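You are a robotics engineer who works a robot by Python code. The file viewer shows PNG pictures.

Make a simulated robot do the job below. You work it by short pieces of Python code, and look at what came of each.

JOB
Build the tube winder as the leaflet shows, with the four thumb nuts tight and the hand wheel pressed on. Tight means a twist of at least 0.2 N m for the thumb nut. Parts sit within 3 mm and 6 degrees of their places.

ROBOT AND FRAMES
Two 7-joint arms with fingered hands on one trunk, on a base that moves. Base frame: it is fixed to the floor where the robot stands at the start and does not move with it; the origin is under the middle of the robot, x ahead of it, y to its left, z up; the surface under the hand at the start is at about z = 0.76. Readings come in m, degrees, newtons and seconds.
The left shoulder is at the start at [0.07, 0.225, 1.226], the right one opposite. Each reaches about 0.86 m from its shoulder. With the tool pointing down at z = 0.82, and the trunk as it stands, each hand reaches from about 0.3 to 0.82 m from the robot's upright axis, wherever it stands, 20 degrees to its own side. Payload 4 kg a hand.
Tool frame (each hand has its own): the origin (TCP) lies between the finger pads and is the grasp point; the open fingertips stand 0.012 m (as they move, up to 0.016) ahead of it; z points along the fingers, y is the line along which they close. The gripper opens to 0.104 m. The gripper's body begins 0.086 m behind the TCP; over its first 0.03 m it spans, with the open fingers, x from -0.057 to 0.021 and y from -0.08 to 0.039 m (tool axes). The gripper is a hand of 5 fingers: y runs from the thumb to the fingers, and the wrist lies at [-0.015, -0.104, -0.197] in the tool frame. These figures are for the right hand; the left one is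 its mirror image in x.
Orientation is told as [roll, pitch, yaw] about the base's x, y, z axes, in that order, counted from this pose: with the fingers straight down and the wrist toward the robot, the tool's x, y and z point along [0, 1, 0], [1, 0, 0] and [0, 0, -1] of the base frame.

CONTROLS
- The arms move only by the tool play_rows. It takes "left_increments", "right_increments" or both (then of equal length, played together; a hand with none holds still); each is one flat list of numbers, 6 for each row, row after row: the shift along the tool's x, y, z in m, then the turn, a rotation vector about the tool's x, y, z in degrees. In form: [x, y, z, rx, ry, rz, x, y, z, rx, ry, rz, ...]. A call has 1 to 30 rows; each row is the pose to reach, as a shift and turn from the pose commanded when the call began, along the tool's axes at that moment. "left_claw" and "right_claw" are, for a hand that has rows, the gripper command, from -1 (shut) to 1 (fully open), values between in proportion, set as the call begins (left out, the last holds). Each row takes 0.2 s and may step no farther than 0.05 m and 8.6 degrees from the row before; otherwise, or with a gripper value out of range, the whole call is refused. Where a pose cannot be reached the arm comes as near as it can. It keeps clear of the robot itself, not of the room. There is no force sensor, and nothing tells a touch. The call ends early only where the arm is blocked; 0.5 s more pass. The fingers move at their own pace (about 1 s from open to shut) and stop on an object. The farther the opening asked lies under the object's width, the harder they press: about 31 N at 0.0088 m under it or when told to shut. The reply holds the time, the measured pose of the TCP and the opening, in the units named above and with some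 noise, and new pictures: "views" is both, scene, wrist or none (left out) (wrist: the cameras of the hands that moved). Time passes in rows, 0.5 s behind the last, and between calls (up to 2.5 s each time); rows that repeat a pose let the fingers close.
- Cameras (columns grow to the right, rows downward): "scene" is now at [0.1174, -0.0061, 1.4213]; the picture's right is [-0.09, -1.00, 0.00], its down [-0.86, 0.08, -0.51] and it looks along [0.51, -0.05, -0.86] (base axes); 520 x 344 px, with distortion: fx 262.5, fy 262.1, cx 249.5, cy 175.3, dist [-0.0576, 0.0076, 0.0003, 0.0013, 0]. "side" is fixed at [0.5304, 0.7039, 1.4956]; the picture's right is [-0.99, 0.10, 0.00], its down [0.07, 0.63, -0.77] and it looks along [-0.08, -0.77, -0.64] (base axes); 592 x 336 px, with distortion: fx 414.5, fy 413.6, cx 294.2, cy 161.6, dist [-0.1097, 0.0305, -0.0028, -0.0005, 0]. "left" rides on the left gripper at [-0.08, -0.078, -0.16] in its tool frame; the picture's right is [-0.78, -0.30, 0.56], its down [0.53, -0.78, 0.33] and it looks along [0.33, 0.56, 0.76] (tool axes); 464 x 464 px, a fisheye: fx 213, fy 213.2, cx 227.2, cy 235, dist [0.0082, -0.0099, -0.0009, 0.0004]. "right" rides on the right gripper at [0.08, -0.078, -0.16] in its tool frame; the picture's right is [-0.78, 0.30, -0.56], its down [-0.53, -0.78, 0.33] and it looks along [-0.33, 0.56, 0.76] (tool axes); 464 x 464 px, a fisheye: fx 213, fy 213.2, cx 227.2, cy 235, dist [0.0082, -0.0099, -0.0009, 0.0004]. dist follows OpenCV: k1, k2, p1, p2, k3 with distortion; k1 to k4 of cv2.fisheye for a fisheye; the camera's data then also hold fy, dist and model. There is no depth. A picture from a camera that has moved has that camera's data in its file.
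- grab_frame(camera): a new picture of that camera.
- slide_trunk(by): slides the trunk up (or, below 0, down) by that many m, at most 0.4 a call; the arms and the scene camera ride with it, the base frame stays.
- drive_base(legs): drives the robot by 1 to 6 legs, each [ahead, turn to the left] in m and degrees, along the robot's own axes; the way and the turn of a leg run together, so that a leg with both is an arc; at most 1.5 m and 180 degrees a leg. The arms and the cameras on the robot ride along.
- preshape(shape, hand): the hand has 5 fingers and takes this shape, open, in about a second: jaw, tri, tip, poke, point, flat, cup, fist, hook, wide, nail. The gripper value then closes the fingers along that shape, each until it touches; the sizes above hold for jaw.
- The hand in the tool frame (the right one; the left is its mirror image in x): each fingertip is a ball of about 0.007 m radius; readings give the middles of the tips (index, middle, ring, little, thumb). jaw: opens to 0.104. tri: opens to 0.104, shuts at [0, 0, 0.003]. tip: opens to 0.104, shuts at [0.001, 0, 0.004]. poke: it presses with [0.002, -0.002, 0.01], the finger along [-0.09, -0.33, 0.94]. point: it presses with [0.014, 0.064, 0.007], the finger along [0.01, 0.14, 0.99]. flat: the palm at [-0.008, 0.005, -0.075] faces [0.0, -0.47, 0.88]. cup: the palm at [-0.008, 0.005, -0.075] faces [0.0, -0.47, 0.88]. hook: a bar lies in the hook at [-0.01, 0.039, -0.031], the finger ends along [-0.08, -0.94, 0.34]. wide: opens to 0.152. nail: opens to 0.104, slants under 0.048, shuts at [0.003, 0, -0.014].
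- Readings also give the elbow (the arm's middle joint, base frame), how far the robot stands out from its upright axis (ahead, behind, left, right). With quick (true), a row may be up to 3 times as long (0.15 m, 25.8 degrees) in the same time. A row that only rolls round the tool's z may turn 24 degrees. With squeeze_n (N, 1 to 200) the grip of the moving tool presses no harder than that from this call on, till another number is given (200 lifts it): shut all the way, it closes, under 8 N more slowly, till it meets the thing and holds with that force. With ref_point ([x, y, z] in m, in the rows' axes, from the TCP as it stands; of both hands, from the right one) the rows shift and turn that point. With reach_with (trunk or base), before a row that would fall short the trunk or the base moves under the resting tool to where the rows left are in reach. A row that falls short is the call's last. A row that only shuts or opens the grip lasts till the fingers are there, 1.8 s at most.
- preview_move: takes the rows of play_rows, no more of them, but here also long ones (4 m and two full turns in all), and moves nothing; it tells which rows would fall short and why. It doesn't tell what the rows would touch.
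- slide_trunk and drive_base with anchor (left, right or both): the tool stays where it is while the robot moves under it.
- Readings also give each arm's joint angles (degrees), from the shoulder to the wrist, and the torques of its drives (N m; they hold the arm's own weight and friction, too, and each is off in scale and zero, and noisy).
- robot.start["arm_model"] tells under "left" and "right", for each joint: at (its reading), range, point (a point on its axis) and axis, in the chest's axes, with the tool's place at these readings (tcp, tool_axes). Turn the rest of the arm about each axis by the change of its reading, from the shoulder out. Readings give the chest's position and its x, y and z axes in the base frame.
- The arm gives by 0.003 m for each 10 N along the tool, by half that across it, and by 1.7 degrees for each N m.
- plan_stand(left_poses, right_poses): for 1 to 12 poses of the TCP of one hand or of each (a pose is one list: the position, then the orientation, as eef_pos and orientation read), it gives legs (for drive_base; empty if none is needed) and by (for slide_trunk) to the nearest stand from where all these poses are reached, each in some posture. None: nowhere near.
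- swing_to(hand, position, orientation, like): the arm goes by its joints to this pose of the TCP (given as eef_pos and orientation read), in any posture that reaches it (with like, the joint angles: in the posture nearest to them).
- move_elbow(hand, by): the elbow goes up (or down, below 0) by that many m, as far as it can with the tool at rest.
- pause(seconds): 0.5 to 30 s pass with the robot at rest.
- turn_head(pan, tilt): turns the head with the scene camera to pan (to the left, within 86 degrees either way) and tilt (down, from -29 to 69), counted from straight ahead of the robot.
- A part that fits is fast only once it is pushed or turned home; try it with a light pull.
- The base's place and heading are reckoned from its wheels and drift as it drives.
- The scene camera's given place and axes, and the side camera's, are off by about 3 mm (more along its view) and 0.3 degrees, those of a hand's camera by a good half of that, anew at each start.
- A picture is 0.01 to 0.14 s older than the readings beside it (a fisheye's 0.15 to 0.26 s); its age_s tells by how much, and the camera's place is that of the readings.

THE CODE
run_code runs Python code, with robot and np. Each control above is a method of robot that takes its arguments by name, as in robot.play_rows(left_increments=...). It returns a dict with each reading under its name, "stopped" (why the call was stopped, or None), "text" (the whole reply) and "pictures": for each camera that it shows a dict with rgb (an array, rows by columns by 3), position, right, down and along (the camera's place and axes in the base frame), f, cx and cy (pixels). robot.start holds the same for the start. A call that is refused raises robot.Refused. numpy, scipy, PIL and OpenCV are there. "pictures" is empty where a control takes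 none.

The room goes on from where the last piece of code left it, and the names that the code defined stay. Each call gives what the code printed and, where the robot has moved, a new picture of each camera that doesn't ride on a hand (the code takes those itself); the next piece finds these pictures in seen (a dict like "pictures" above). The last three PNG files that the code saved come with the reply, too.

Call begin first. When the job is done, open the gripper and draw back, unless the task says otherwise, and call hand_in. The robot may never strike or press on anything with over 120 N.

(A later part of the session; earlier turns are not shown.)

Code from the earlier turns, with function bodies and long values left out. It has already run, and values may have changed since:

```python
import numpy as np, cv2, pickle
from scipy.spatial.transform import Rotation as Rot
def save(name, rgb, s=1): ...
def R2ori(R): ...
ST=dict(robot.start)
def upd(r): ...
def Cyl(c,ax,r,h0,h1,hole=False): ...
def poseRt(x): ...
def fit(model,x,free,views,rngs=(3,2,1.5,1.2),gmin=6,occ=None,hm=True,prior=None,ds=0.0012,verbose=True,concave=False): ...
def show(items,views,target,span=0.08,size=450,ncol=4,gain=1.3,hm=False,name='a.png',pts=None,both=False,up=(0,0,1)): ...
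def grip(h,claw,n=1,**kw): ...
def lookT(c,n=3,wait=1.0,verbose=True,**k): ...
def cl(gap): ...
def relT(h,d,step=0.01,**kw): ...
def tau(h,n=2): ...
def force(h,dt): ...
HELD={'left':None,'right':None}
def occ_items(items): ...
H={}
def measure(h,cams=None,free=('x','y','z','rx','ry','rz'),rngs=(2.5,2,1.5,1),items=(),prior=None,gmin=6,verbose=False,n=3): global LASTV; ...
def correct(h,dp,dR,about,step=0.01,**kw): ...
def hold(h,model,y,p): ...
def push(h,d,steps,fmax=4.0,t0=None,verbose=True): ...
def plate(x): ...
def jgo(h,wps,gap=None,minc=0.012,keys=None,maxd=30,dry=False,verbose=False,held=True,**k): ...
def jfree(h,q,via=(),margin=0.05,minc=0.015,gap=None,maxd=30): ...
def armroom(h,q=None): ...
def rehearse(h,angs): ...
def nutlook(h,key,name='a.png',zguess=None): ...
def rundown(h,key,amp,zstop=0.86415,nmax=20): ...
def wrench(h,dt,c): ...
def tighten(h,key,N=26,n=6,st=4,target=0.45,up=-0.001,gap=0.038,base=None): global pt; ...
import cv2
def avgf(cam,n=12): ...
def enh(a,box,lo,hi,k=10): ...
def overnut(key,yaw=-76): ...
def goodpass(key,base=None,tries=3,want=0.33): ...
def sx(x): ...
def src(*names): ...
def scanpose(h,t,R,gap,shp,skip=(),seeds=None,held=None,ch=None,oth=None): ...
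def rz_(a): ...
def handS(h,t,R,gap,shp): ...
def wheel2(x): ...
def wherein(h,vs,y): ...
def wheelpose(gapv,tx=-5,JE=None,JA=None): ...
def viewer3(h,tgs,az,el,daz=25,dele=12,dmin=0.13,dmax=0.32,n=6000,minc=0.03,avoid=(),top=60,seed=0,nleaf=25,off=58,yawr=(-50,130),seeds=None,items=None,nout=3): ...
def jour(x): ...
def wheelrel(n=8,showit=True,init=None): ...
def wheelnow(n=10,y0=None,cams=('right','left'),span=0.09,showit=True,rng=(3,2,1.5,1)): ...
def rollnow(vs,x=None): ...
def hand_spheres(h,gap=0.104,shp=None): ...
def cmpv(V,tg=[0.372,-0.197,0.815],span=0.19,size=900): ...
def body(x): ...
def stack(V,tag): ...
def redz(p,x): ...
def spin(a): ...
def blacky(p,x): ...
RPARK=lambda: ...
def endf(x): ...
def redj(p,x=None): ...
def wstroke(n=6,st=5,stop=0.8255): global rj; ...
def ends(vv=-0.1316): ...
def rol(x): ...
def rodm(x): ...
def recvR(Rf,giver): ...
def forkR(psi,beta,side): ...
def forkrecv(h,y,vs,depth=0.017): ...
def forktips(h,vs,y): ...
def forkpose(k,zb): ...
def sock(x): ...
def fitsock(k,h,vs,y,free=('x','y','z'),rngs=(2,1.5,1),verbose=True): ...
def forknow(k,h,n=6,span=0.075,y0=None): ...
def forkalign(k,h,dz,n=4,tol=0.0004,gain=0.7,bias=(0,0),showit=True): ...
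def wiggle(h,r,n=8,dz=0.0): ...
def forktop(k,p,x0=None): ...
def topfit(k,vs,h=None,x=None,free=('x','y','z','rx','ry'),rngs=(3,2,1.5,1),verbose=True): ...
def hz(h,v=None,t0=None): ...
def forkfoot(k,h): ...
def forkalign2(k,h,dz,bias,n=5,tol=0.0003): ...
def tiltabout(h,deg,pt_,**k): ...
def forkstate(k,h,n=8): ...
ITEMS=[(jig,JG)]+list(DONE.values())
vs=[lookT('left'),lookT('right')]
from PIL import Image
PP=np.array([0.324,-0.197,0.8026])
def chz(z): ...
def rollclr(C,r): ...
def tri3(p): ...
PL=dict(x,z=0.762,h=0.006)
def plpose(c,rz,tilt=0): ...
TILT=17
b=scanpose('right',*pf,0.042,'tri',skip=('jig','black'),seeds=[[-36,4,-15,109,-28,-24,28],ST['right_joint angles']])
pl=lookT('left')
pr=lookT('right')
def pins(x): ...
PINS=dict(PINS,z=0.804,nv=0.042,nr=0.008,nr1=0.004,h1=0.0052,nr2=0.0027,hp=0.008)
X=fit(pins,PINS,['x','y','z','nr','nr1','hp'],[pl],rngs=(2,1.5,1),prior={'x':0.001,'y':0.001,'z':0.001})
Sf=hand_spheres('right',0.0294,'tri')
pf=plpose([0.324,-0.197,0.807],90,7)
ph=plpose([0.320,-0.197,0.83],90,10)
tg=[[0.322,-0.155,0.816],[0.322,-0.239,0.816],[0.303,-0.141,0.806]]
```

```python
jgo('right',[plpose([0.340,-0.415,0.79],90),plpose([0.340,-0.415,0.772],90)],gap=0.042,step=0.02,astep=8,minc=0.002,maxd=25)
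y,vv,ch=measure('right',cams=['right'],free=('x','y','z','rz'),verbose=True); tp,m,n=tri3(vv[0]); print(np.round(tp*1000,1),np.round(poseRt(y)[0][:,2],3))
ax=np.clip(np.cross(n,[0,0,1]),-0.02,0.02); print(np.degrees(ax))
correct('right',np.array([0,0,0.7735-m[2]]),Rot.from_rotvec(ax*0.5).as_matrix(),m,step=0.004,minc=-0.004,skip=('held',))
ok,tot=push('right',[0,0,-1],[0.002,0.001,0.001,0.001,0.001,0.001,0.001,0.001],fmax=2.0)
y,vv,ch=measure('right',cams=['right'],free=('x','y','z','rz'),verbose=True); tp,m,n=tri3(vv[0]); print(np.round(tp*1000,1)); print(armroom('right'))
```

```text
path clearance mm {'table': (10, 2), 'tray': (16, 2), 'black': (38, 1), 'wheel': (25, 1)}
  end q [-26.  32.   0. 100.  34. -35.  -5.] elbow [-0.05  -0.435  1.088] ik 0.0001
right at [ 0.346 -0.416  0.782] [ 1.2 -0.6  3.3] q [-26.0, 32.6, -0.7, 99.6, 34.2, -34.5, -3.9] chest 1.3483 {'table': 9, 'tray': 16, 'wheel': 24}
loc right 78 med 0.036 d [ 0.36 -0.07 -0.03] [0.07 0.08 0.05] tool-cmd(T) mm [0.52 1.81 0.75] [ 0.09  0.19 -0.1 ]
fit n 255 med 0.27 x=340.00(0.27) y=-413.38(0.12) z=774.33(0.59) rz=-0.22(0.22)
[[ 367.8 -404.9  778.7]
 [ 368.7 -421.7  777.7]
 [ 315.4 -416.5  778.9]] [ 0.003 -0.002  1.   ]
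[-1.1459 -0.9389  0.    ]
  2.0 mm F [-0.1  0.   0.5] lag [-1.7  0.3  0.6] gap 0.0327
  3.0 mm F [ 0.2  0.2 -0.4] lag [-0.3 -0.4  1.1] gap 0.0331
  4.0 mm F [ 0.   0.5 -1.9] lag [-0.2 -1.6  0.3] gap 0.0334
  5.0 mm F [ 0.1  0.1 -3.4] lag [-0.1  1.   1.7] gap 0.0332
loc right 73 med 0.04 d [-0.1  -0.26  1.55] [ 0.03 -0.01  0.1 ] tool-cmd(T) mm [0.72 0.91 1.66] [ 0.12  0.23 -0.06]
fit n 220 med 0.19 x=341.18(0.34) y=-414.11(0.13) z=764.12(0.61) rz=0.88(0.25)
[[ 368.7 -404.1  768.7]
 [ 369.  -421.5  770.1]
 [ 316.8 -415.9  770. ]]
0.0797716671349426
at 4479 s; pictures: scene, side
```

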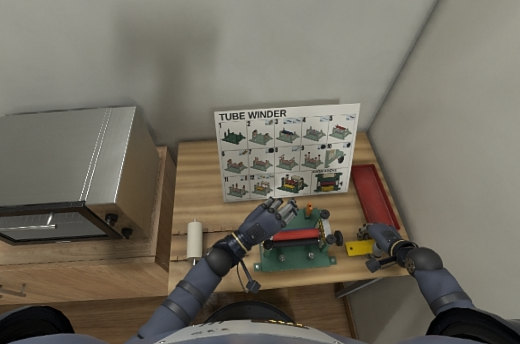

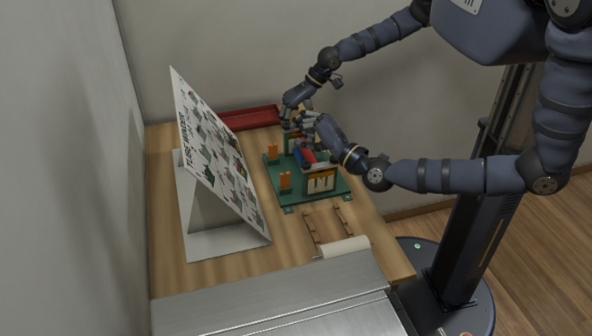

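```python
grip('right',cl(0.058),2,quiet=True); HELD['right']=None; H['right']=None
relT('right',[0,0,0.004],step=0.004,minc=-0.004,quiet=True)
p=lookT('right'); PL=dict(PL,x=0.341,y=-0.414,rz=90.)
PL=fit(plate,PL,['x','y','rz'],[p],rngs=(4,3,2,1.2)); tp,m,n=tri3(p); print(np.round(tp*1000,1),np.round(m*1000,1))
relT('right',[PL['x']-0.002-m[0],PL['y']-m[1],0],step=0.004,minc=-0.004,quiet=True)
grip('right',cl(0.052),2,quiet=True)
p=lookT('right'); PL=fit(plate,PL,['x','y','rz'],[p],rngs=(4,3,2,1.2)); tp,m,n=tri3(p); print(np.round(tp*1000,1),np.round(m*1000,1)); print(np.round(np.array(ST['right_fingertips'])*1000,1)[[0,1,4]])
show([(plate,PL)],[p],poseRt(PL)[1],0.14,700,2,gain=1.4,both=True,pts=list(tp))
```

```text
loc right 74 med 0.04 d [0.76 0.86 0.47] [0.05 0.01 0.09] tool-cmd(T) mm [0.81 1.75 0.06] [ 0.13  0.23 -0.07]
fit n 237 med 0.21 x=342.97(0.13) y=-414.30(0.12) rz=91.36(0.22)
[[ 382.4 -403.2  772.4]
 [ 383.  -419.9  772. ]
 [ 310.  -415.8  772.2]] [ 346.4 -413.7  772.2]
loc right 74 med 0.034 d [-0.13  1.23  0.86] [ 0.01 -0.02  0.1 ] tool-cmd(T) mm [1.75 0.82 0.47] [ 0.16  0.19 -0.03]
fit n 251 med 0.22 x=343.09(0.12) y=-414.39(0.11) rz=91.38(0.20)
[[ 374.3 -404.7  772.6]
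 [ 375.4 -421.3  772.3]
 [ 309.2 -417.8  772.5]] [ 342.  -415.4  772.5]
[[  8.9  32.9   4. ]
 [ -7.8  33.1   4.1]
 [ -0.4 -32.8   3. ]]
at 4485 s; pictures: scene, side, a.png
```

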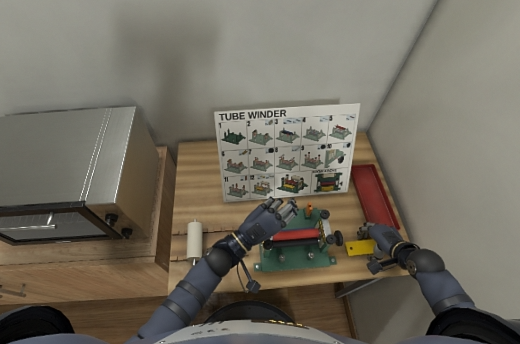

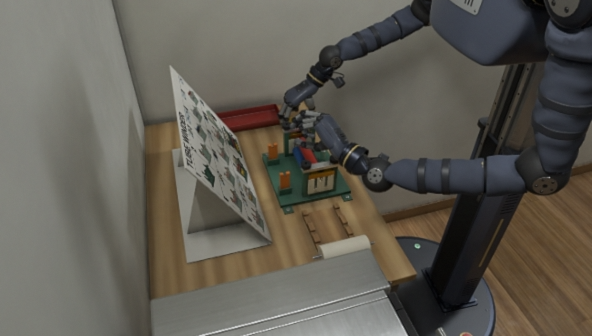

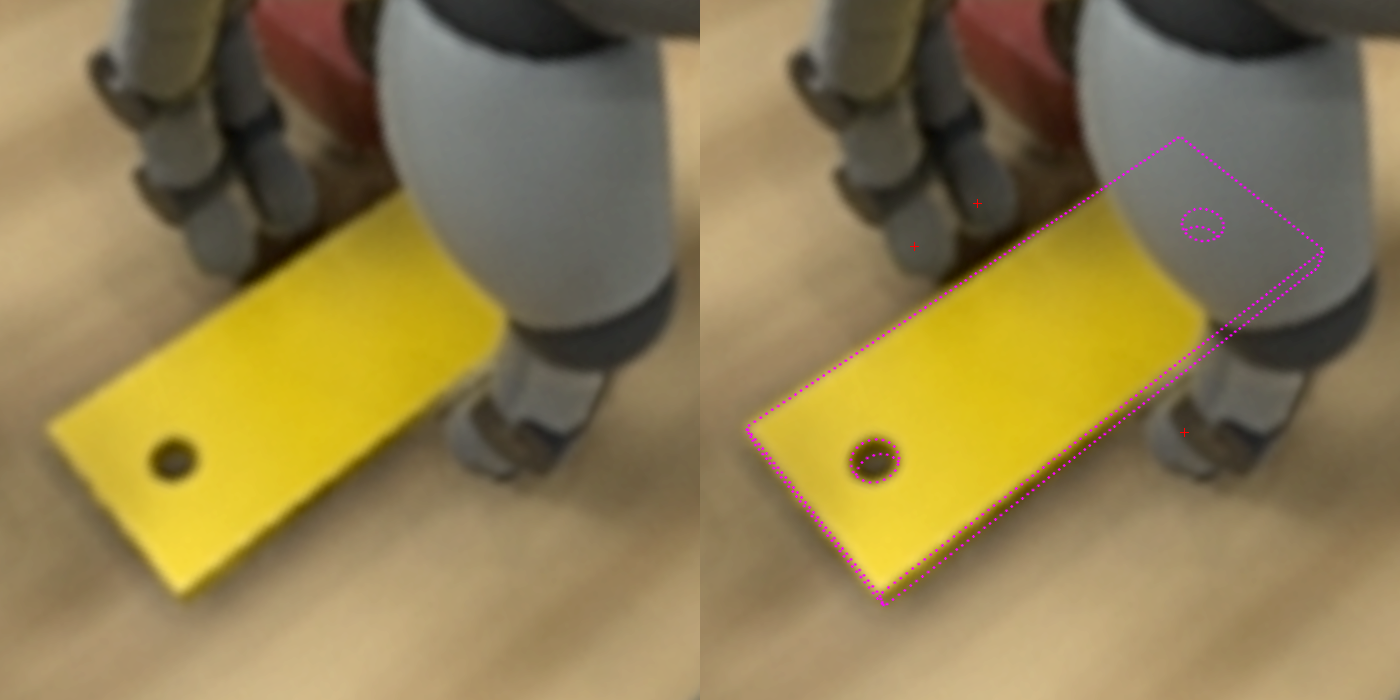

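```python
correct('right',np.array([-0.002,0.001,0]),Rot.from_euler('y',0.7,degrees=True).as_matrix(),m,step=0.004,minc=-0.004)
ok,tot=push('right',[0,0,-1],[0.002,0.001,0.001,0.0007,0.0007,0.0007,0.0007,0.0007],fmax=2.2)
p=lookT('right'); tp,m,n=tri3(p); print(np.round(tp*1000,1),np.round(m*1000,1))
grip('right',-1,2,squeeze_n=6)
p=lookT('right'); tp,m,n=tri3(p); print(np.round(tp*1000,1),np.round(m*1000,1)); print(np.round(np.array(ST['right_fingertips'])*1000,1)[[0,1,4]])
x=fit(plate,dict(PL,x=m[0]),['x','y','rz'],[p],rngs=(4,3,2,1.2)); hold('right',plate,x,p); print(np.round(H['right'][2][0]*1000,1))
relT('right',[0,0,0.008],step=0.004,minc=-0.01,skip=('held',),quiet=True)
for i in range(2):
    y,vv,ch=measure('right',cams=['right'],free=('x','y','z','rz'),verbose=True); R,t=poseRt(y); print(round(ch*1000,2),np.round(H['right'][2][0]*1000,1),np.round((tri3(vv[0])[0]-t)@R*1000,1).tolist(),ST['right_finger_gap'])
print(np.round(np.array(ST['right_fingertips'])*1000,1)[[0,1,4]])
show([(plate,y)],vv,poseRt(y)[1],0.14,700,2,gain=1.4,both=True,pts=list(tri3(vv[0])[0]))
```

```text
2.0 mm F [-0.9 -0.3  1.3] lag [ 0.4  0.5 -0.2] gap 0.0517
  3.0 mm F [ 0.2 -0.1 -0.5] lag [ 0.4 -0.8  0.2] gap 0.0517
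  4.0 mm F [-0.9 -0.2 -0.2] lag [ 0.6 -0.9  0.8] gap 0.0521
  4.7 mm F [-0.8  0.2 -2.1] lag [ 0.8 -0.6  0.6] gap 0.0519
  5.4 mm F [-0.2  1.  -3.6] lag [ 1.  -0.4  2. ] gap 0.052
loc right 72 med 0.035 d [0.4  1.31 0.41] [ 0.11 -0.03  0.11] tool-cmd(T) mm [0.36 1.45 2.76] [ 0.11  0.12 -0.03]
[[ 370.9 -403.   769.2]
 [ 371.9 -420.3  768.5]
 [ 304.7 -415.4  770.4]] [ 338.  -413.5  769.6]
right pos [ 0.4051 -0.3533  0.7721] ori [ 0.8  0.  12.8] err mm [0.6 0.1 1.9] deg [ 0.1  0.4 -0.1] gap 0.0384 q [-26.5, 32.1, -1.1, 98.4, 33.4, -33.1, -4.3] elb [0.0229, -0.4358, 1.0901] t 4493.3
loc right 67 med 0.033 d [0.48 1.6  1.94] [ 0.1  -0.08  0.15] tool-cmd(T) mm [0.25 1.28 1.93] [ 0.18  0.23 -0.05]
[[ 359.8 -403.6  769. ]
 [ 360.7 -420.4  769.8]
 [ 307.5 -415.7  768.6]] [ 333.9 -413.9  769. ]
[[  9.1  21.9   3.3]
 [ -7.7  21.9   2.3]
 [  0.1 -31.    3.4]]
fit n 210 med 0.16 x=333.74(0.15) y=-415.56(0.11) rz=95.11(0.25)
[-1.4 -4.8 10.1]
loc right 77 med 0.039 d [-0.23  1.08  0.59] [-0.05 -0.02  0.14] tool-cmd(T) mm [0.88 1.57 0.7 ] [ 0.21 -0.02 -0.04]
fit n 235 med 0.23 x=334.03(0.31) y=-414.99(0.14) z=769.54(0.58) rz=-0.12(0.25)
0.92 [-1.1 -5.1  9.3] [[9.3, -27.3, 6.2], [-7.5, -26.8, 7.0], [1.9, 25.8, 5.9]] 0.0356
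loc right 77 med 0.038 d [-0.28  1.14  0.6 ] [-0.05 -0.02  0.14] tool-cmd(T) mm [0.84 1.65 0.69] [ 0.22 -0.01 -0.03]
fit n 235 med 0.2 x=333.78(0.31) y=-414.83(0.14) z=769.99(0.57) rz=0.01(0.25)
0.5 [-1.  -5.3  8.8] [[9.2, -27.5, 5.7], [-7.6, -27.0, 6.5], [1.8, 25.6, 5.4]] 0.0356
[[  9.1  21.9   3.3]
 [ -7.7  21.9   2.3]
 [  0.1 -31.    3.4]]
at 4497 s; pictures: scene, side, a.png
```

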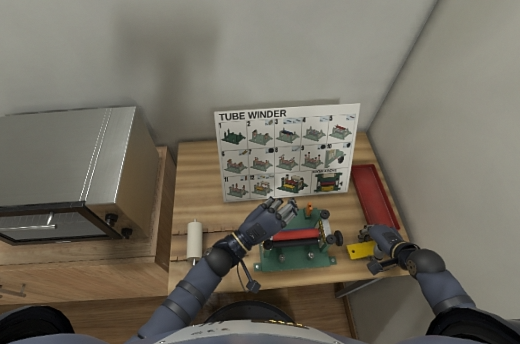

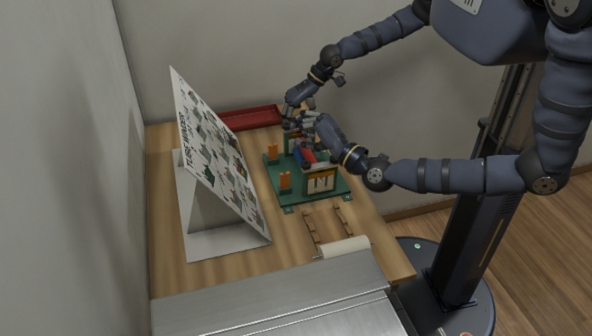

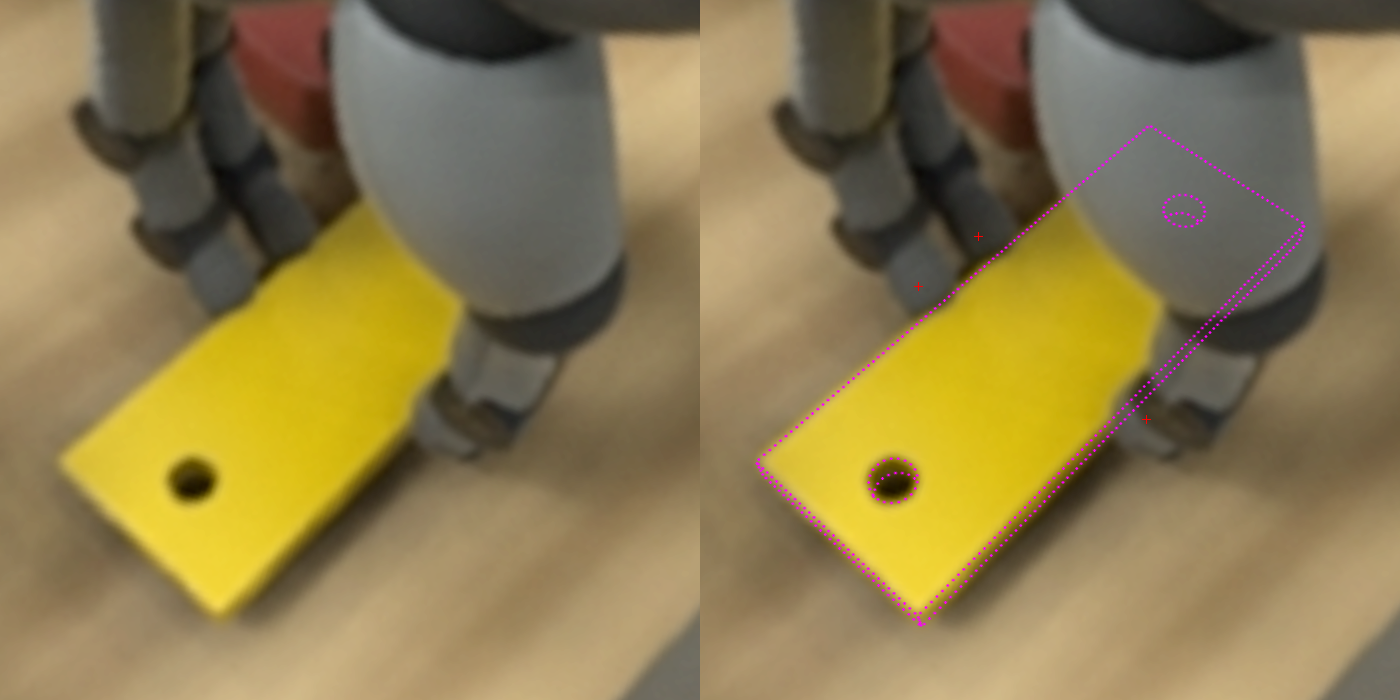

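```python
ft=lambda h='right':np.round(np.array(ST[h+'_fingertips'])*1000,1)[[0,1,4]].tolist()
tp,m,n=tri3(vv[0]); print(np.round(tp*1000,1))
t0=tau('right',3)
ok,tot=push('right',[0,0,-1],[0.003,0.002,0.001,0.001,0.0007,0.0007,0.0007,0.0007],fmax=1.2,t0=t0)
grip('right',cl(0.056),2,quiet=True); HELD['right']=None; H['right']=None; print(ft())
relT('right',[0,0,0.004],step=0.004,minc=-0.004,quiet=True)
p=lookT('right'); PL=fit(plate,dict(PL,x=0.334,y=-0.415,rz=95.),['x','y','rz'],[p],rngs=(4,3,2,1.2)); tp,m,n=tri3(p); print(np.round(tp*1000,1),np.round(m*1000,1))
ax=np.clip(np.cross(n,[0,0,1]),-0.02,0.02); print(np.degrees(ax))
correct('right',np.array([PL['x']-m[0],PL['y']-m[1],0]),Rot.from_rotvec(ax*[0.3,1,0]).as_matrix(),m,step=0.004,minc=-0.004)
grip('right',cl(0.049),2,quiet=True); print(ft())
p=lookT('right'); tp,m,n=tri3(p); print(np.round(tp*1000,1),np.round(m*1000,1))
```

```text
[[ 360.4 -403.3  775.8]
 [ 361.3 -420.1  776.6]
 [ 308.1 -415.3  775.3]]
  3.0 mm F [-0.4 -0.1  0.5] lag [ 0.6  2.1 -0.4] gap 0.0356
  5.0 mm F [ 0.5  0.  -0.7] lag [-0.5  0.5  0.4] gap 0.0356
  6.0 mm F [-0.1  0.   0.2] lag [-0.2 -0.4  1.1] gap 0.0345
  7.0 mm F [ 0.4  0.2 -3. ] lag [-0.2 -0.5  1.7] gap 0.0345
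[[8.8, 34.4, 3.7], [-8.9, 34.8, 4.2], [-0.5, -36.8, 3.0]]
loc right 75 med 0.037 d [1.73 0.95 0.83] [0.03 0.03 0.12] tool-cmd(T) mm [1.3  2.28 0.9 ] [ 0.2  -0.04 -0.09]
fit n 233 med 0.19 x=336.10(0.13) y=-414.98(0.11) rz=94.37(0.21)
[[ 373.3 -402.2  772.7]
 [ 375.  -420.   772.5]
 [ 303.4 -414.7  772.3]] [ 338.8 -412.9  772.5]
[-0.8114  0.1844  0.    ]
[[8.7, 31.5, 3.7], [-9.9, 31.9, 4.1], [0.0, -31.7, 2.5]]
loc right 74 med 0.036 d [0.13 0.75 0.28] [0.04 0.05 0.07] tool-cmd(T) mm [1.79 1.09 0.86] [-0.05 -0.16 -0.05]
[[ 367.8 -406.5  772.6]
 [ 369.7 -424.3  772.1]
 [ 305.  -418.6  771.8]] [ 336.9 -417.   772. ]
at 4509 s; pictures: scene, side
```

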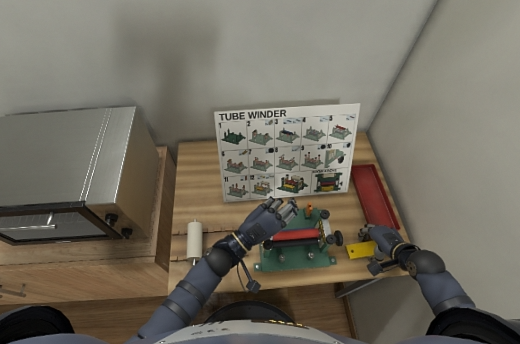

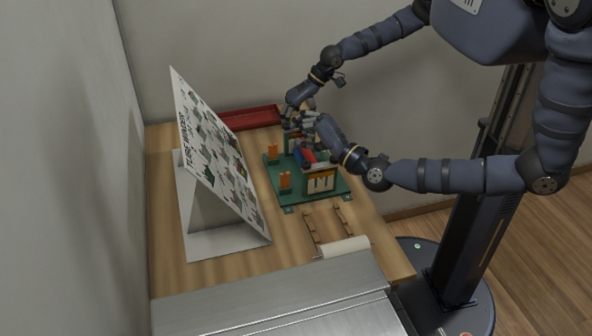

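```python
grip('right',cl(0.0435),2,quiet=True); print(ft())
relT('right',[PL['x']-m[0]-0.0005,PL['y']-m[1]-0.001,0],step=0.004,minc=-0.004,quiet=True)
p=lookT('right'); PL=fit(plate,PL,['x','y','rz'],[p],rngs=(3,2,1.2)); tp,m,n=tri3(p); R,t=poseRt(PL); print(np.round((tp-t)@R*1000,1).tolist())
t0=tau('right',3)
ok,tot=push('right',[0,0,-1],[0.001,0.001,0.001,0.0007,0.0007,0.0007,0.0007],fmax=1.3,t0=t0)
p=lookT('right'); PL=fit(plate,PL,['x','y','rz'],[p],rngs=(3,2,1.2)); tp,m,n=tri3(p); R,t=poseRt(PL); print(np.round((tp-t)@R*1000,1).tolist(),ft())
grip('right',cl(0.039),2,quiet=True); print(ft(),ST['right_finger_gap'])
p=lookT('right'); PL=fit(plate,PL,['x','y','rz'],[p],rngs=(3,2,1.2)); tp,m,n=tri3(p); R,t=poseRt(PL); print(np.round((tp-t)@R*1000,1).tolist(),ft())
```

```text
[[8.0, 27.7, 4.5], [-8.6, 28.8, 3.8], [0.3, -28.8, 2.7]]
loc right 74 med 0.038 d [-0.45  0.31  0.69] [-0.    0.02  0.13] tool-cmd(T) mm [1.1  1.28 0.78] [-0.05 -0.16 -0.1 ]
fit n 222 med 0.2 x=336.80(0.15) y=-414.88(0.12) rz=94.43(0.23)
[[7.4, -26.4, 9.7], [-9.2, -27.1, 10.3], [0.8, 30.3, 11.1]]
  1.0 mm F [ 0.3 -0.3 -0.8] lag [0.  2.2 0.5] gap 0.0436
  2.0 mm F [ 0.5 -0.  -0.8] lag [ 0.8  1.5 -0.3] gap 0.0436
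  3.0 mm F [-0.3 -0.2  0.4] lag [0.6 0.7 0.2] gap 0.0436
  3.7 mm F [ 0.2  0.  -0.8] lag [-1.3 -0.1  1.8] gap 0.0436
  4.4 mm F [ 0.6 -0.3 -2.5] lag [-1.  -0.1  2.3] gap 0.0436
loc right 74 med 0.038 d [ 1.53  0.17 -0.04] [-0.03  0.04  0.06] tool-cmd(T) mm [0.75 1.85 1.68] [-0.06 -0.04 -0.09]
fit n 214 med 0.19 x=335.24(0.15) y=-414.84(0.11) rz=94.50(0.23)
[[7.8, -27.6, 6.1], [-8.8, -28.4, 6.7], [0.5, 30.4, 7.0]] [[8.0, 27.7, 4.5], [-8.6, 28.8, 3.8], [-0.5, -30.2, 3.4]]
[[7.5, 26.9, 3.7], [-9.3, 26.6, 3.5], [0.2, -26.8, 3.7]] 0.0391
loc right 74 med 0.043 d [1.56 0.22 0.19] [-0.02  0.01  0.07] tool-cmd(T) mm [0.6  1.89 2.18] [-0.06 -0.01 -0.09]
fit n 199 med 0.16 x=334.66(0.18) y=-414.87(0.11) rz=94.06(0.27)
[[8.7, -27.3, 8.4], [-8.6, -28.6, 6.9], [1.3, 27.6, 7.8]] [[8.7, 27.0, 2.7], [-8.6, 28.5, 4.1], [0.5, -27.8, 3.1]]
at 4521 s; pictures: scene, side
```

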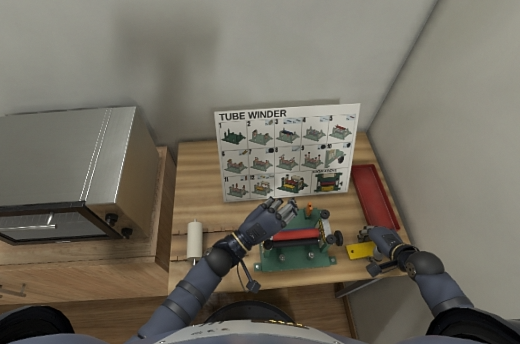

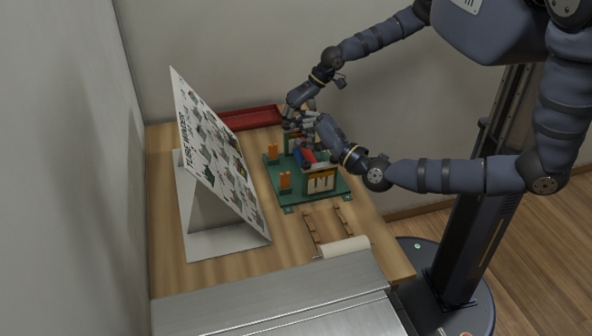

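```python
def ftm(h='right',n=4):
    a=[]
    for i in range(n): upd(robot.pause(seconds=0.5)); a.append(np.array(ST[h+'_fingertips']))
    return np.round(np.mean(a,0)*1000,1)[[0,1,4]].tolist()
print(ftm(),np.round(force('right',tau('right',2)-t0),1))
grip('right',cl(0.035),2,quiet=True,squeeze_n=6); print(ftm(),ST['right_finger_gap'],np.round(force('right',tau('right',2)-t0),1))
p=lookT('right'); PL=fit(plate,PL,['x','y','rz'],[p],rngs=(3,2,1.2)); tp,m,n=tri3(p); R,t=poseRt(PL); print(np.round((tp-t)@R*1000,1).tolist(),ft())
```

```text
[[8.8, 26.8, 3.6], [-8.7, 26.6, 4.1], [0.5, -27.9, 2.8]] [ 0.4 -0.1 -4. ]
[[9.1, 25.6, 4.4], [-8.9, 26.5, 4.8], [0.5, -28.0, 2.6]] 0.0382 [ 1.2  0.2 -3.8]
loc right 74 med 0.037 d [1.53 0.22 0.21] [-0.02  0.02  0.06] tool-cmd(T) mm [0.41 1.74 1.79] [-0.08 -0.06 -0.07]
fit n 205 med 0.19 x=334.58(0.17) y=-414.83(0.12) rz=93.99(0.26)
[[9.0, -25.8, 6.3], [-9.0, -26.5, 5.8], [1.1, 27.9, 7.9]] [[9.1, 25.6, 4.4], [-8.9, 26.5, 4.8], [0.5, -28.0, 2.6]]
at 4529 s; pictures: scene, side
```

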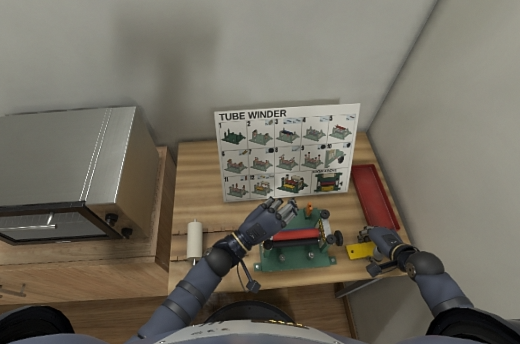

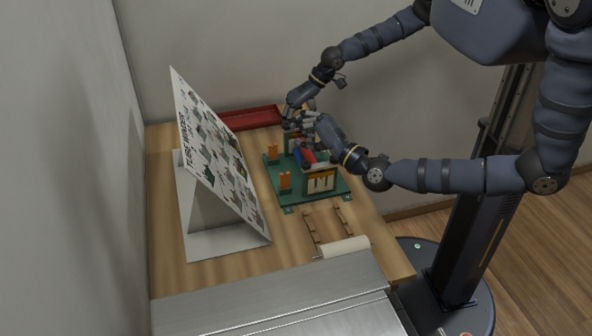

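```python
hold('right',plate,PL,p); print(np.round(H['right'][2][0]*1000,1))
relT('right',[0,0,0.007],step=0.003,minc=-0.01,skip=('held',),quiet=True)
for i in range(2):
    y,vv,ch=measure('right',cams=['right'],free=('x','y','z','rx','rz'),verbose=True,prior={'x':0.003,'y':0.003,'z':0.004,'rx':4,'rz':2}); R,t=poseRt(y); print(round(ch*1000,2),np.round(H['right'][2][0]*1000,1),np.round((tri3(vv[0])[0]-t)@R*1000,1).tolist(),ST['right_finger_gap'],ftm())
show([(plate,y)],vv,poseRt(y)[1],0.14,700,2,gain=1.4,both=True,pts=list(tri3(vv[0])[0]))
```

```text
[-0.3 -0.1 10.6]
loc right 76 med 0.036 d [0.44 1.17 0.71] [0.06 0.03 0.15] tool-cmd(T) mm [0.38 1.18 0.13] [-0.05 -0.19 -0.05]
fit n 219 med 0.16 x=333.37(0.41) y=-415.14(0.18) z=769.39(0.83) rx=-0.67(0.85) rz=-1.22(0.41)
2.39 [ 0.  -1.3  8.5] [[9.2, -26.8, 4.4], [-8.8, -27.8, 3.7], [1.0, 25.6, 5.5]] 0.0378 [[9.1, 25.6, 4.4], [-8.9, 26.5, 4.8], [1.4, -26.9, 3.0]]
loc right 76 med 0.036 d [0.35 1.19 0.77] [0.06 0.03 0.15] tool-cmd(T) mm [0.41 1.21 0.09] [-0.04 -0.19 -0.05]
fit n 219 med 0.16 x=333.25(0.41) y=-415.22(0.17) z=769.66(0.81) rx=-0.49(0.81) rz=-0.24(0.40)
0.36 [-0.1 -1.4  8.2] [[9.4, -26.9, 4.2], [-8.7, -28.2, 5.0], [1.0, 25.5, 5.1]] 0.0382 [[7.7, 26.8, 4.3], [-9.0, 26.7, 3.1], [1.4, -26.9, 3.0]]
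at 4536 s; pictures: scene, side, a.png
```

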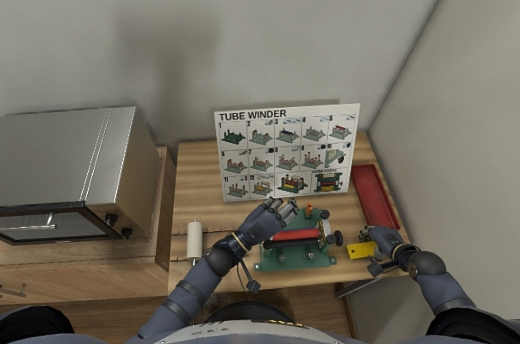

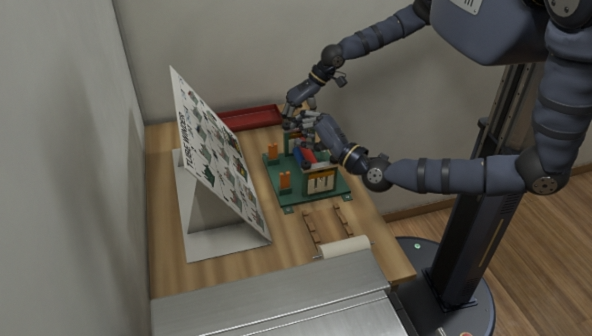

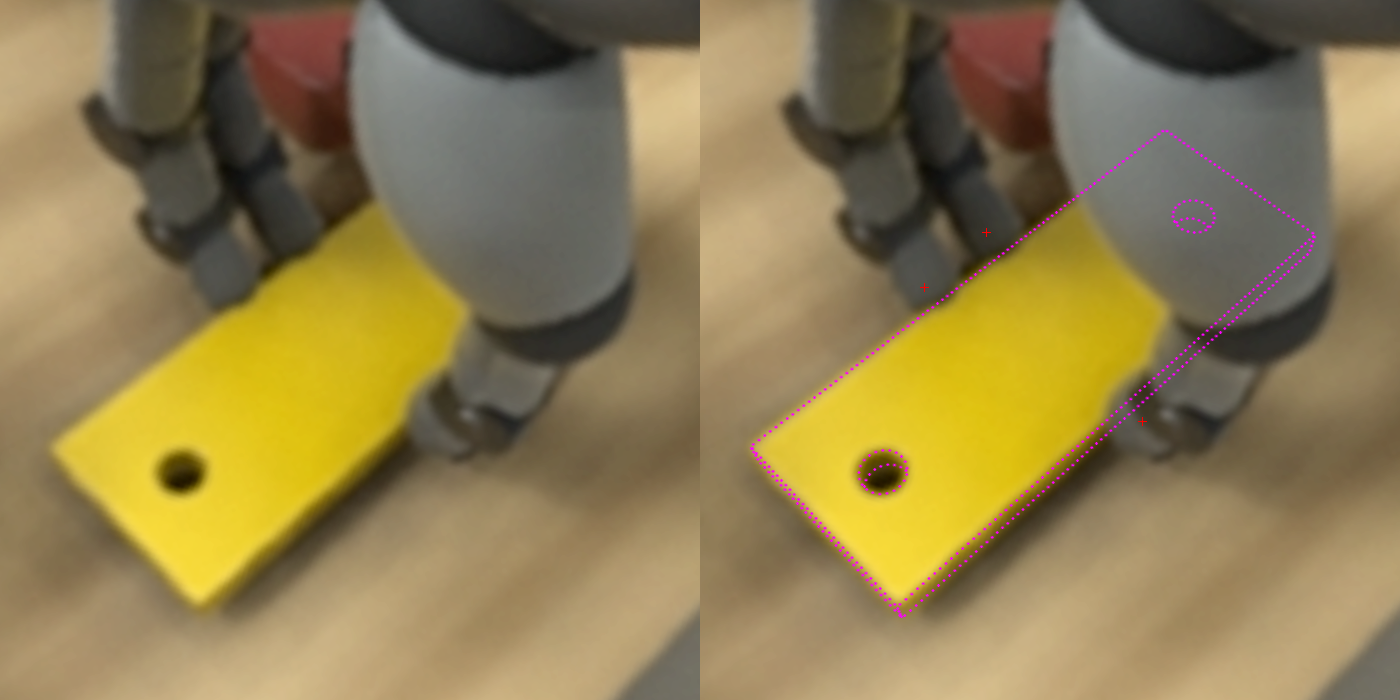

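```python
relT('right',[0,0,0.03],step=0.008,minc=-0.003,skip=('held',),quiet=True)
jfree('left',qs125[0])
pl=lookT('left')
TILT=8
wps=[plpose([0.325,-0.405,0.835],90),plpose([0.305,-0.37,0.86],90,4),plpose([0.296,-0.30,0.865],90,TILT),plpose([0.300,-0.22,0.86],90,TILT),plpose([0.305,-0.197,0.845],90,TILT)]
Q=jgo('right',wps,gap=0.042,step=0.02,astep=8,dry=True)
show([(pins,PINS)],[pl],[0.324,-0.19,0.805],0.1,700,2,gain=1.3,both=True)
```

```text
path clearance mm {'jig': (22, 6), 'rolls': (33, 6)}
left at [ 0.425 -0.035  0.825] [ 39.3 -25.4 -68.9] q [-17.6, 13.7, -31.1, 95.2, -46.7, -0.9, 12.2] chest 1.3479 {'jig': 23}
loc left 10 med 0.056 d [ 0.1  -0.56  0.2 ] [ 0.01 -0.01 -0.05] tool-cmd(T) mm [0.42 0.15 0.73] [ 0.14 -0.06 -0.08]
path clearance mm {'table': (34, 0), 'jig': (-7, 11), 'tray': (34, 0), 'black': (28, 15), 'wheel': (20, 1)}
  end q [-40.   5. -15. 124. -15. -40.  15.] elbow [-0.127 -0.277  1.082] ik 0.0002
at 4541 s; pictures: scene, side, a.png
```

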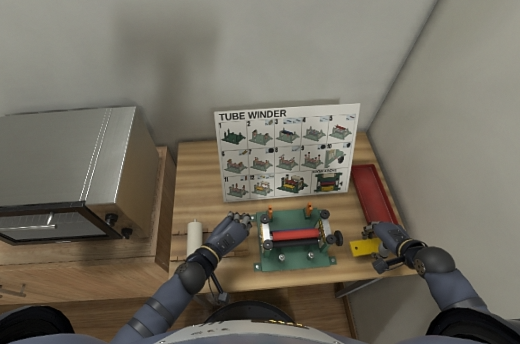

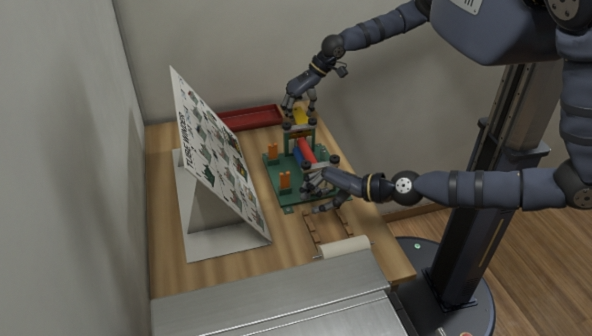

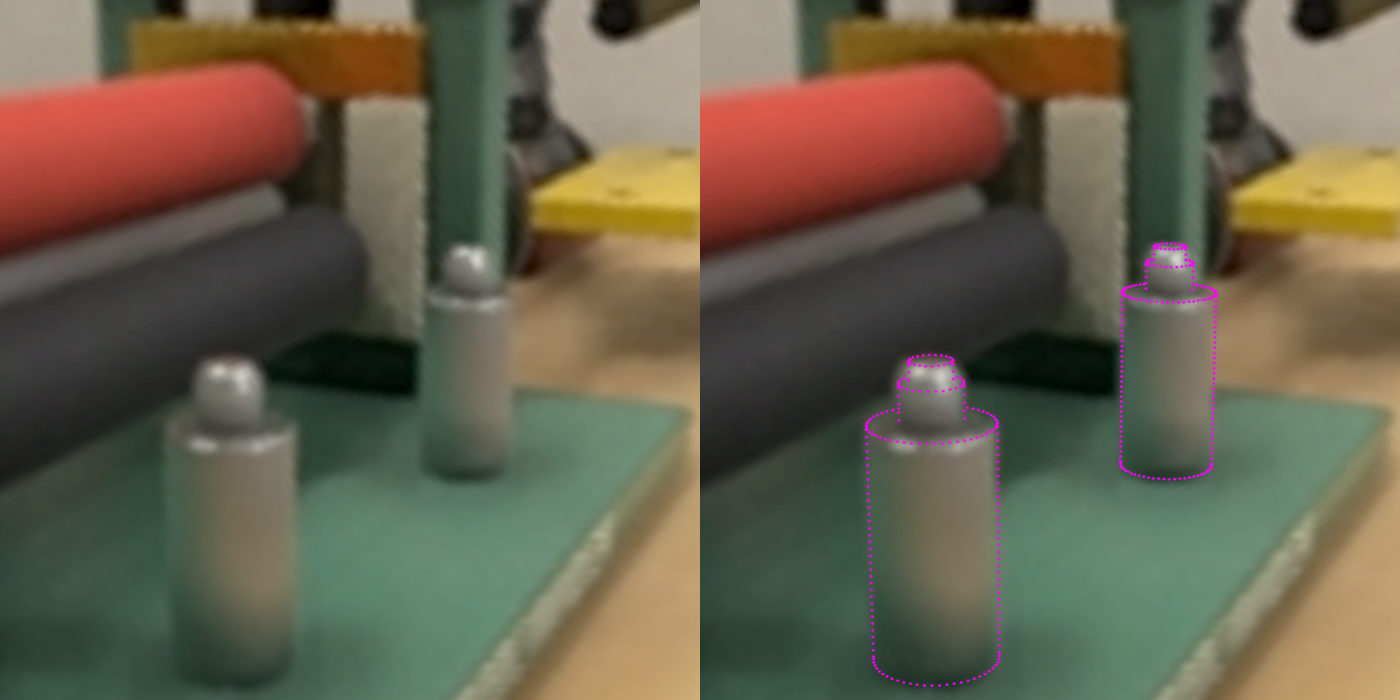

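```python
wps=[plpose([0.325,-0.41,0.86],90),plpose([0.32,-0.39,0.905],90,2),plpose([0.315,-0.30,0.905],90,4),plpose([0.315,-0.195,0.90],90,6),plpose([0.312,-0.195,0.86],90,TILT),plpose([0.310,-0.196,0.842],90,TILT)]
jgo('right',wps,gap=0.042,step=0.02,astep=8,minc=0.01,maxd=20)
y,vv,ch=measure('right',verbose=True); print(round(ch*1000,2),np.round(H['right'][2][0]*1000,1),ST['right_finger_gap'])
show([(plate,y),(pins,PINS)],vv,[0.318,-0.19,0.825],0.15,700,2,gain=1.3,both=True)
```

```text
path clearance mm {'table': (34, 0), 'jig': (13, 21), 'tray': (34, 0), 'black': (23, 21), 'wheel': (24, 1)}
  end q [-38.   6. -15. 123. -15. -40.  16.] elbow [-0.122 -0.279  1.078] ik 0.0001
right at [ 0.31  -0.196  0.85 ] [ 1.3 -8.3  0.8] q [-38.6, 4.8, -14.9, 122.8, -14.9, -39.7, 15.1] chest 1.348 {'jig': 15, 'black': 22}
loc right 138 med 0.053 d [-0.4   0.38  0.78] [-0.08  0.05  0.09] tool-cmd(T) mm [0.   0.91 0.49] [ 0.19  0.1  -0.13]
loc left 9 med 0.028 d [ 0.04 -0.53  0.16] [ 0.01 -0.   -0.05] tool-cmd(T) mm [0.19 0.33 0.37] [ 0.13 -0.05 -0.07]
fit n 182 med 0.51 x=309.93(0.44) y=-195.28(0.60) z=842.09(0.22) rx=0.06(0.27) ry=-2.84(0.48) rz=-0.16(0.49)
0.46 [-0.3 -1.5  8.6] 0.0339
at 4548 s; pictures: scene, side, a.png
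```

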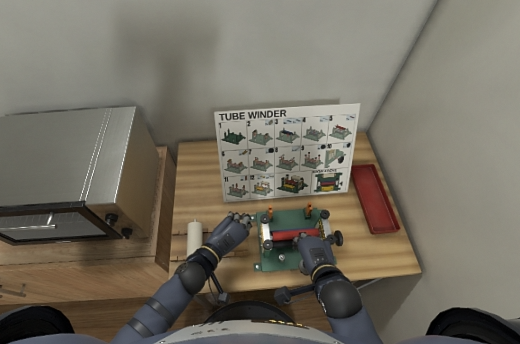

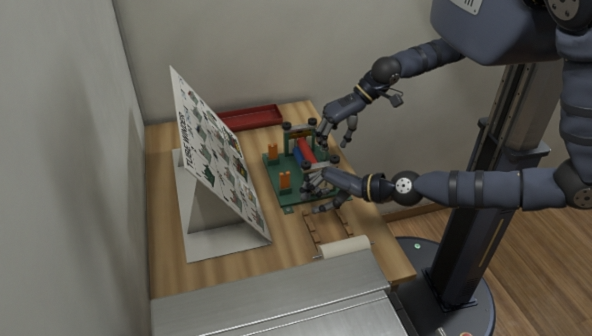

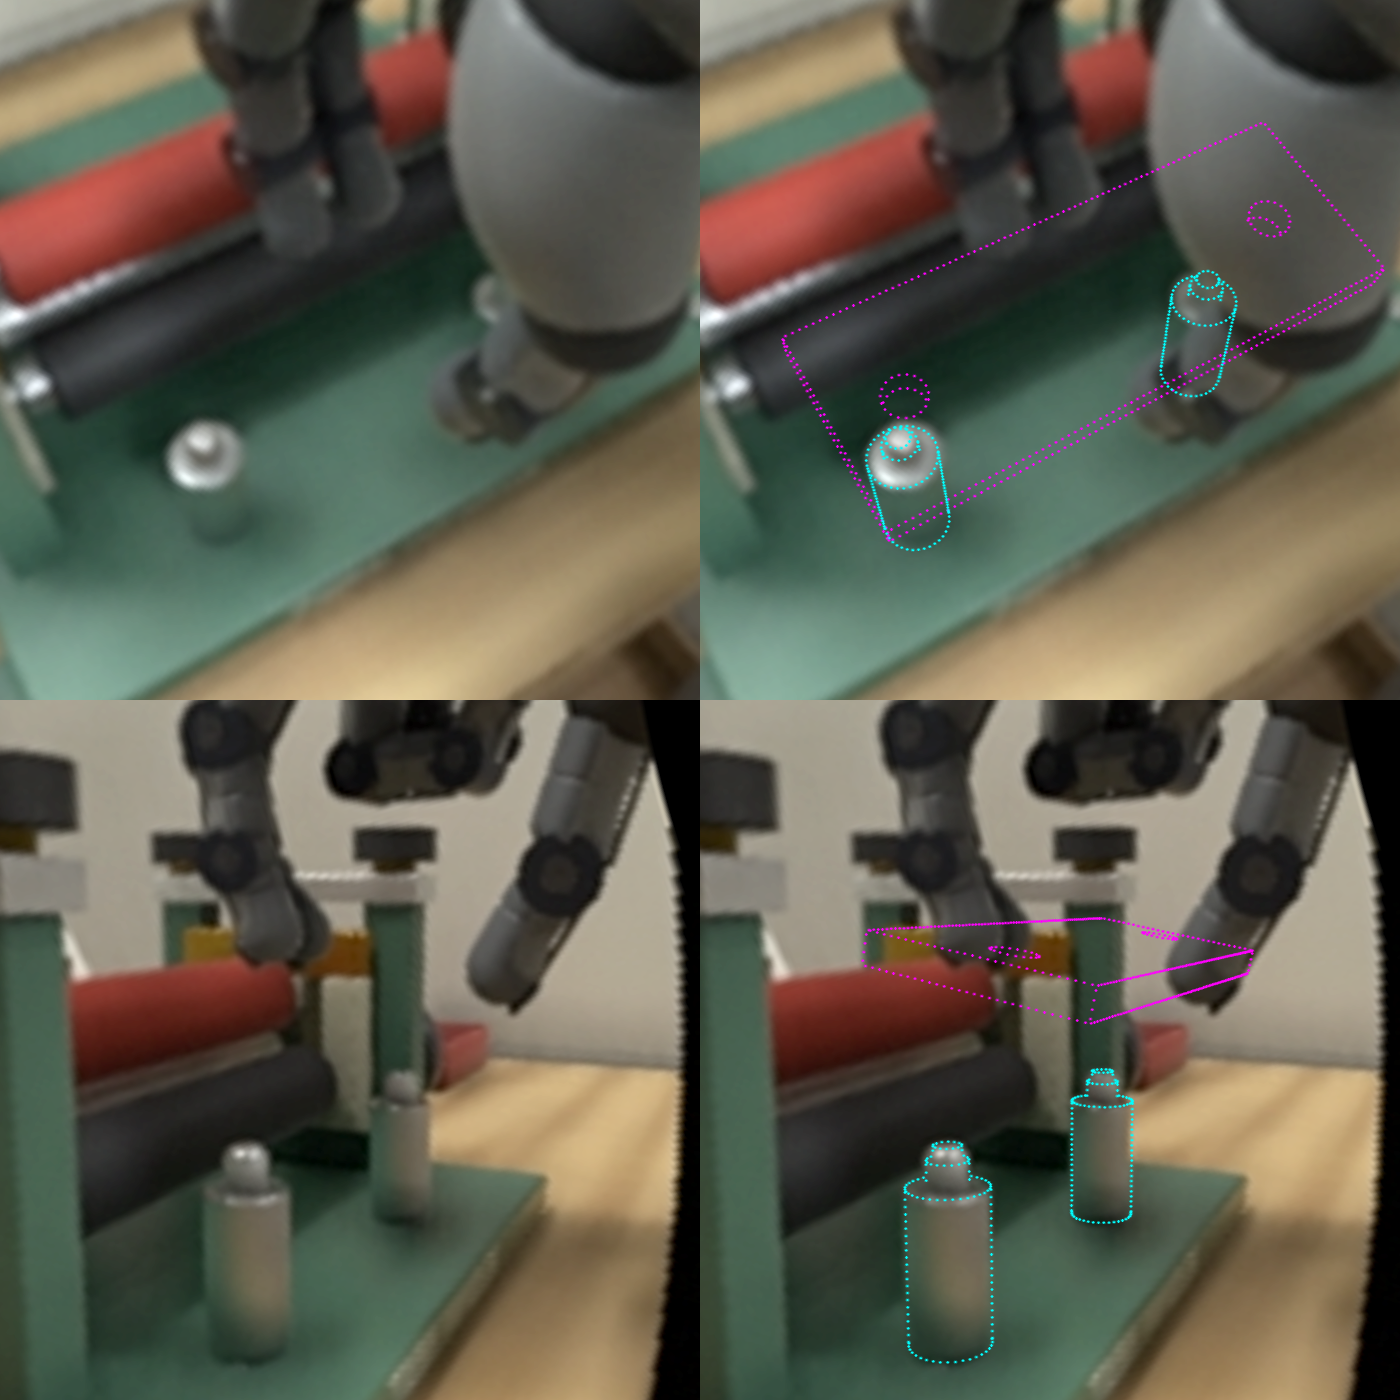

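```python
HELD['right']=None; H['right']=None
ims=[]
for c in ('scene','side'):
    r=robot.grab_frame(camera=c); im=r['pictures'][c]['rgb']; Image.fromarray(im).resize((im.shape[1]*3,im.shape[0]*3),Image.LANCZOS).save(f'now_{c}.png')
save('a.png',np.hstack([cv2.resize(v['rgb'],None,fx=2,fy=2,interpolation=cv2.INTER_CUBIC) for v in vv]).astype(np.uint8))
```

```text
at 4548 s; pictures: now_scene.png, now_side.png, a.png
```

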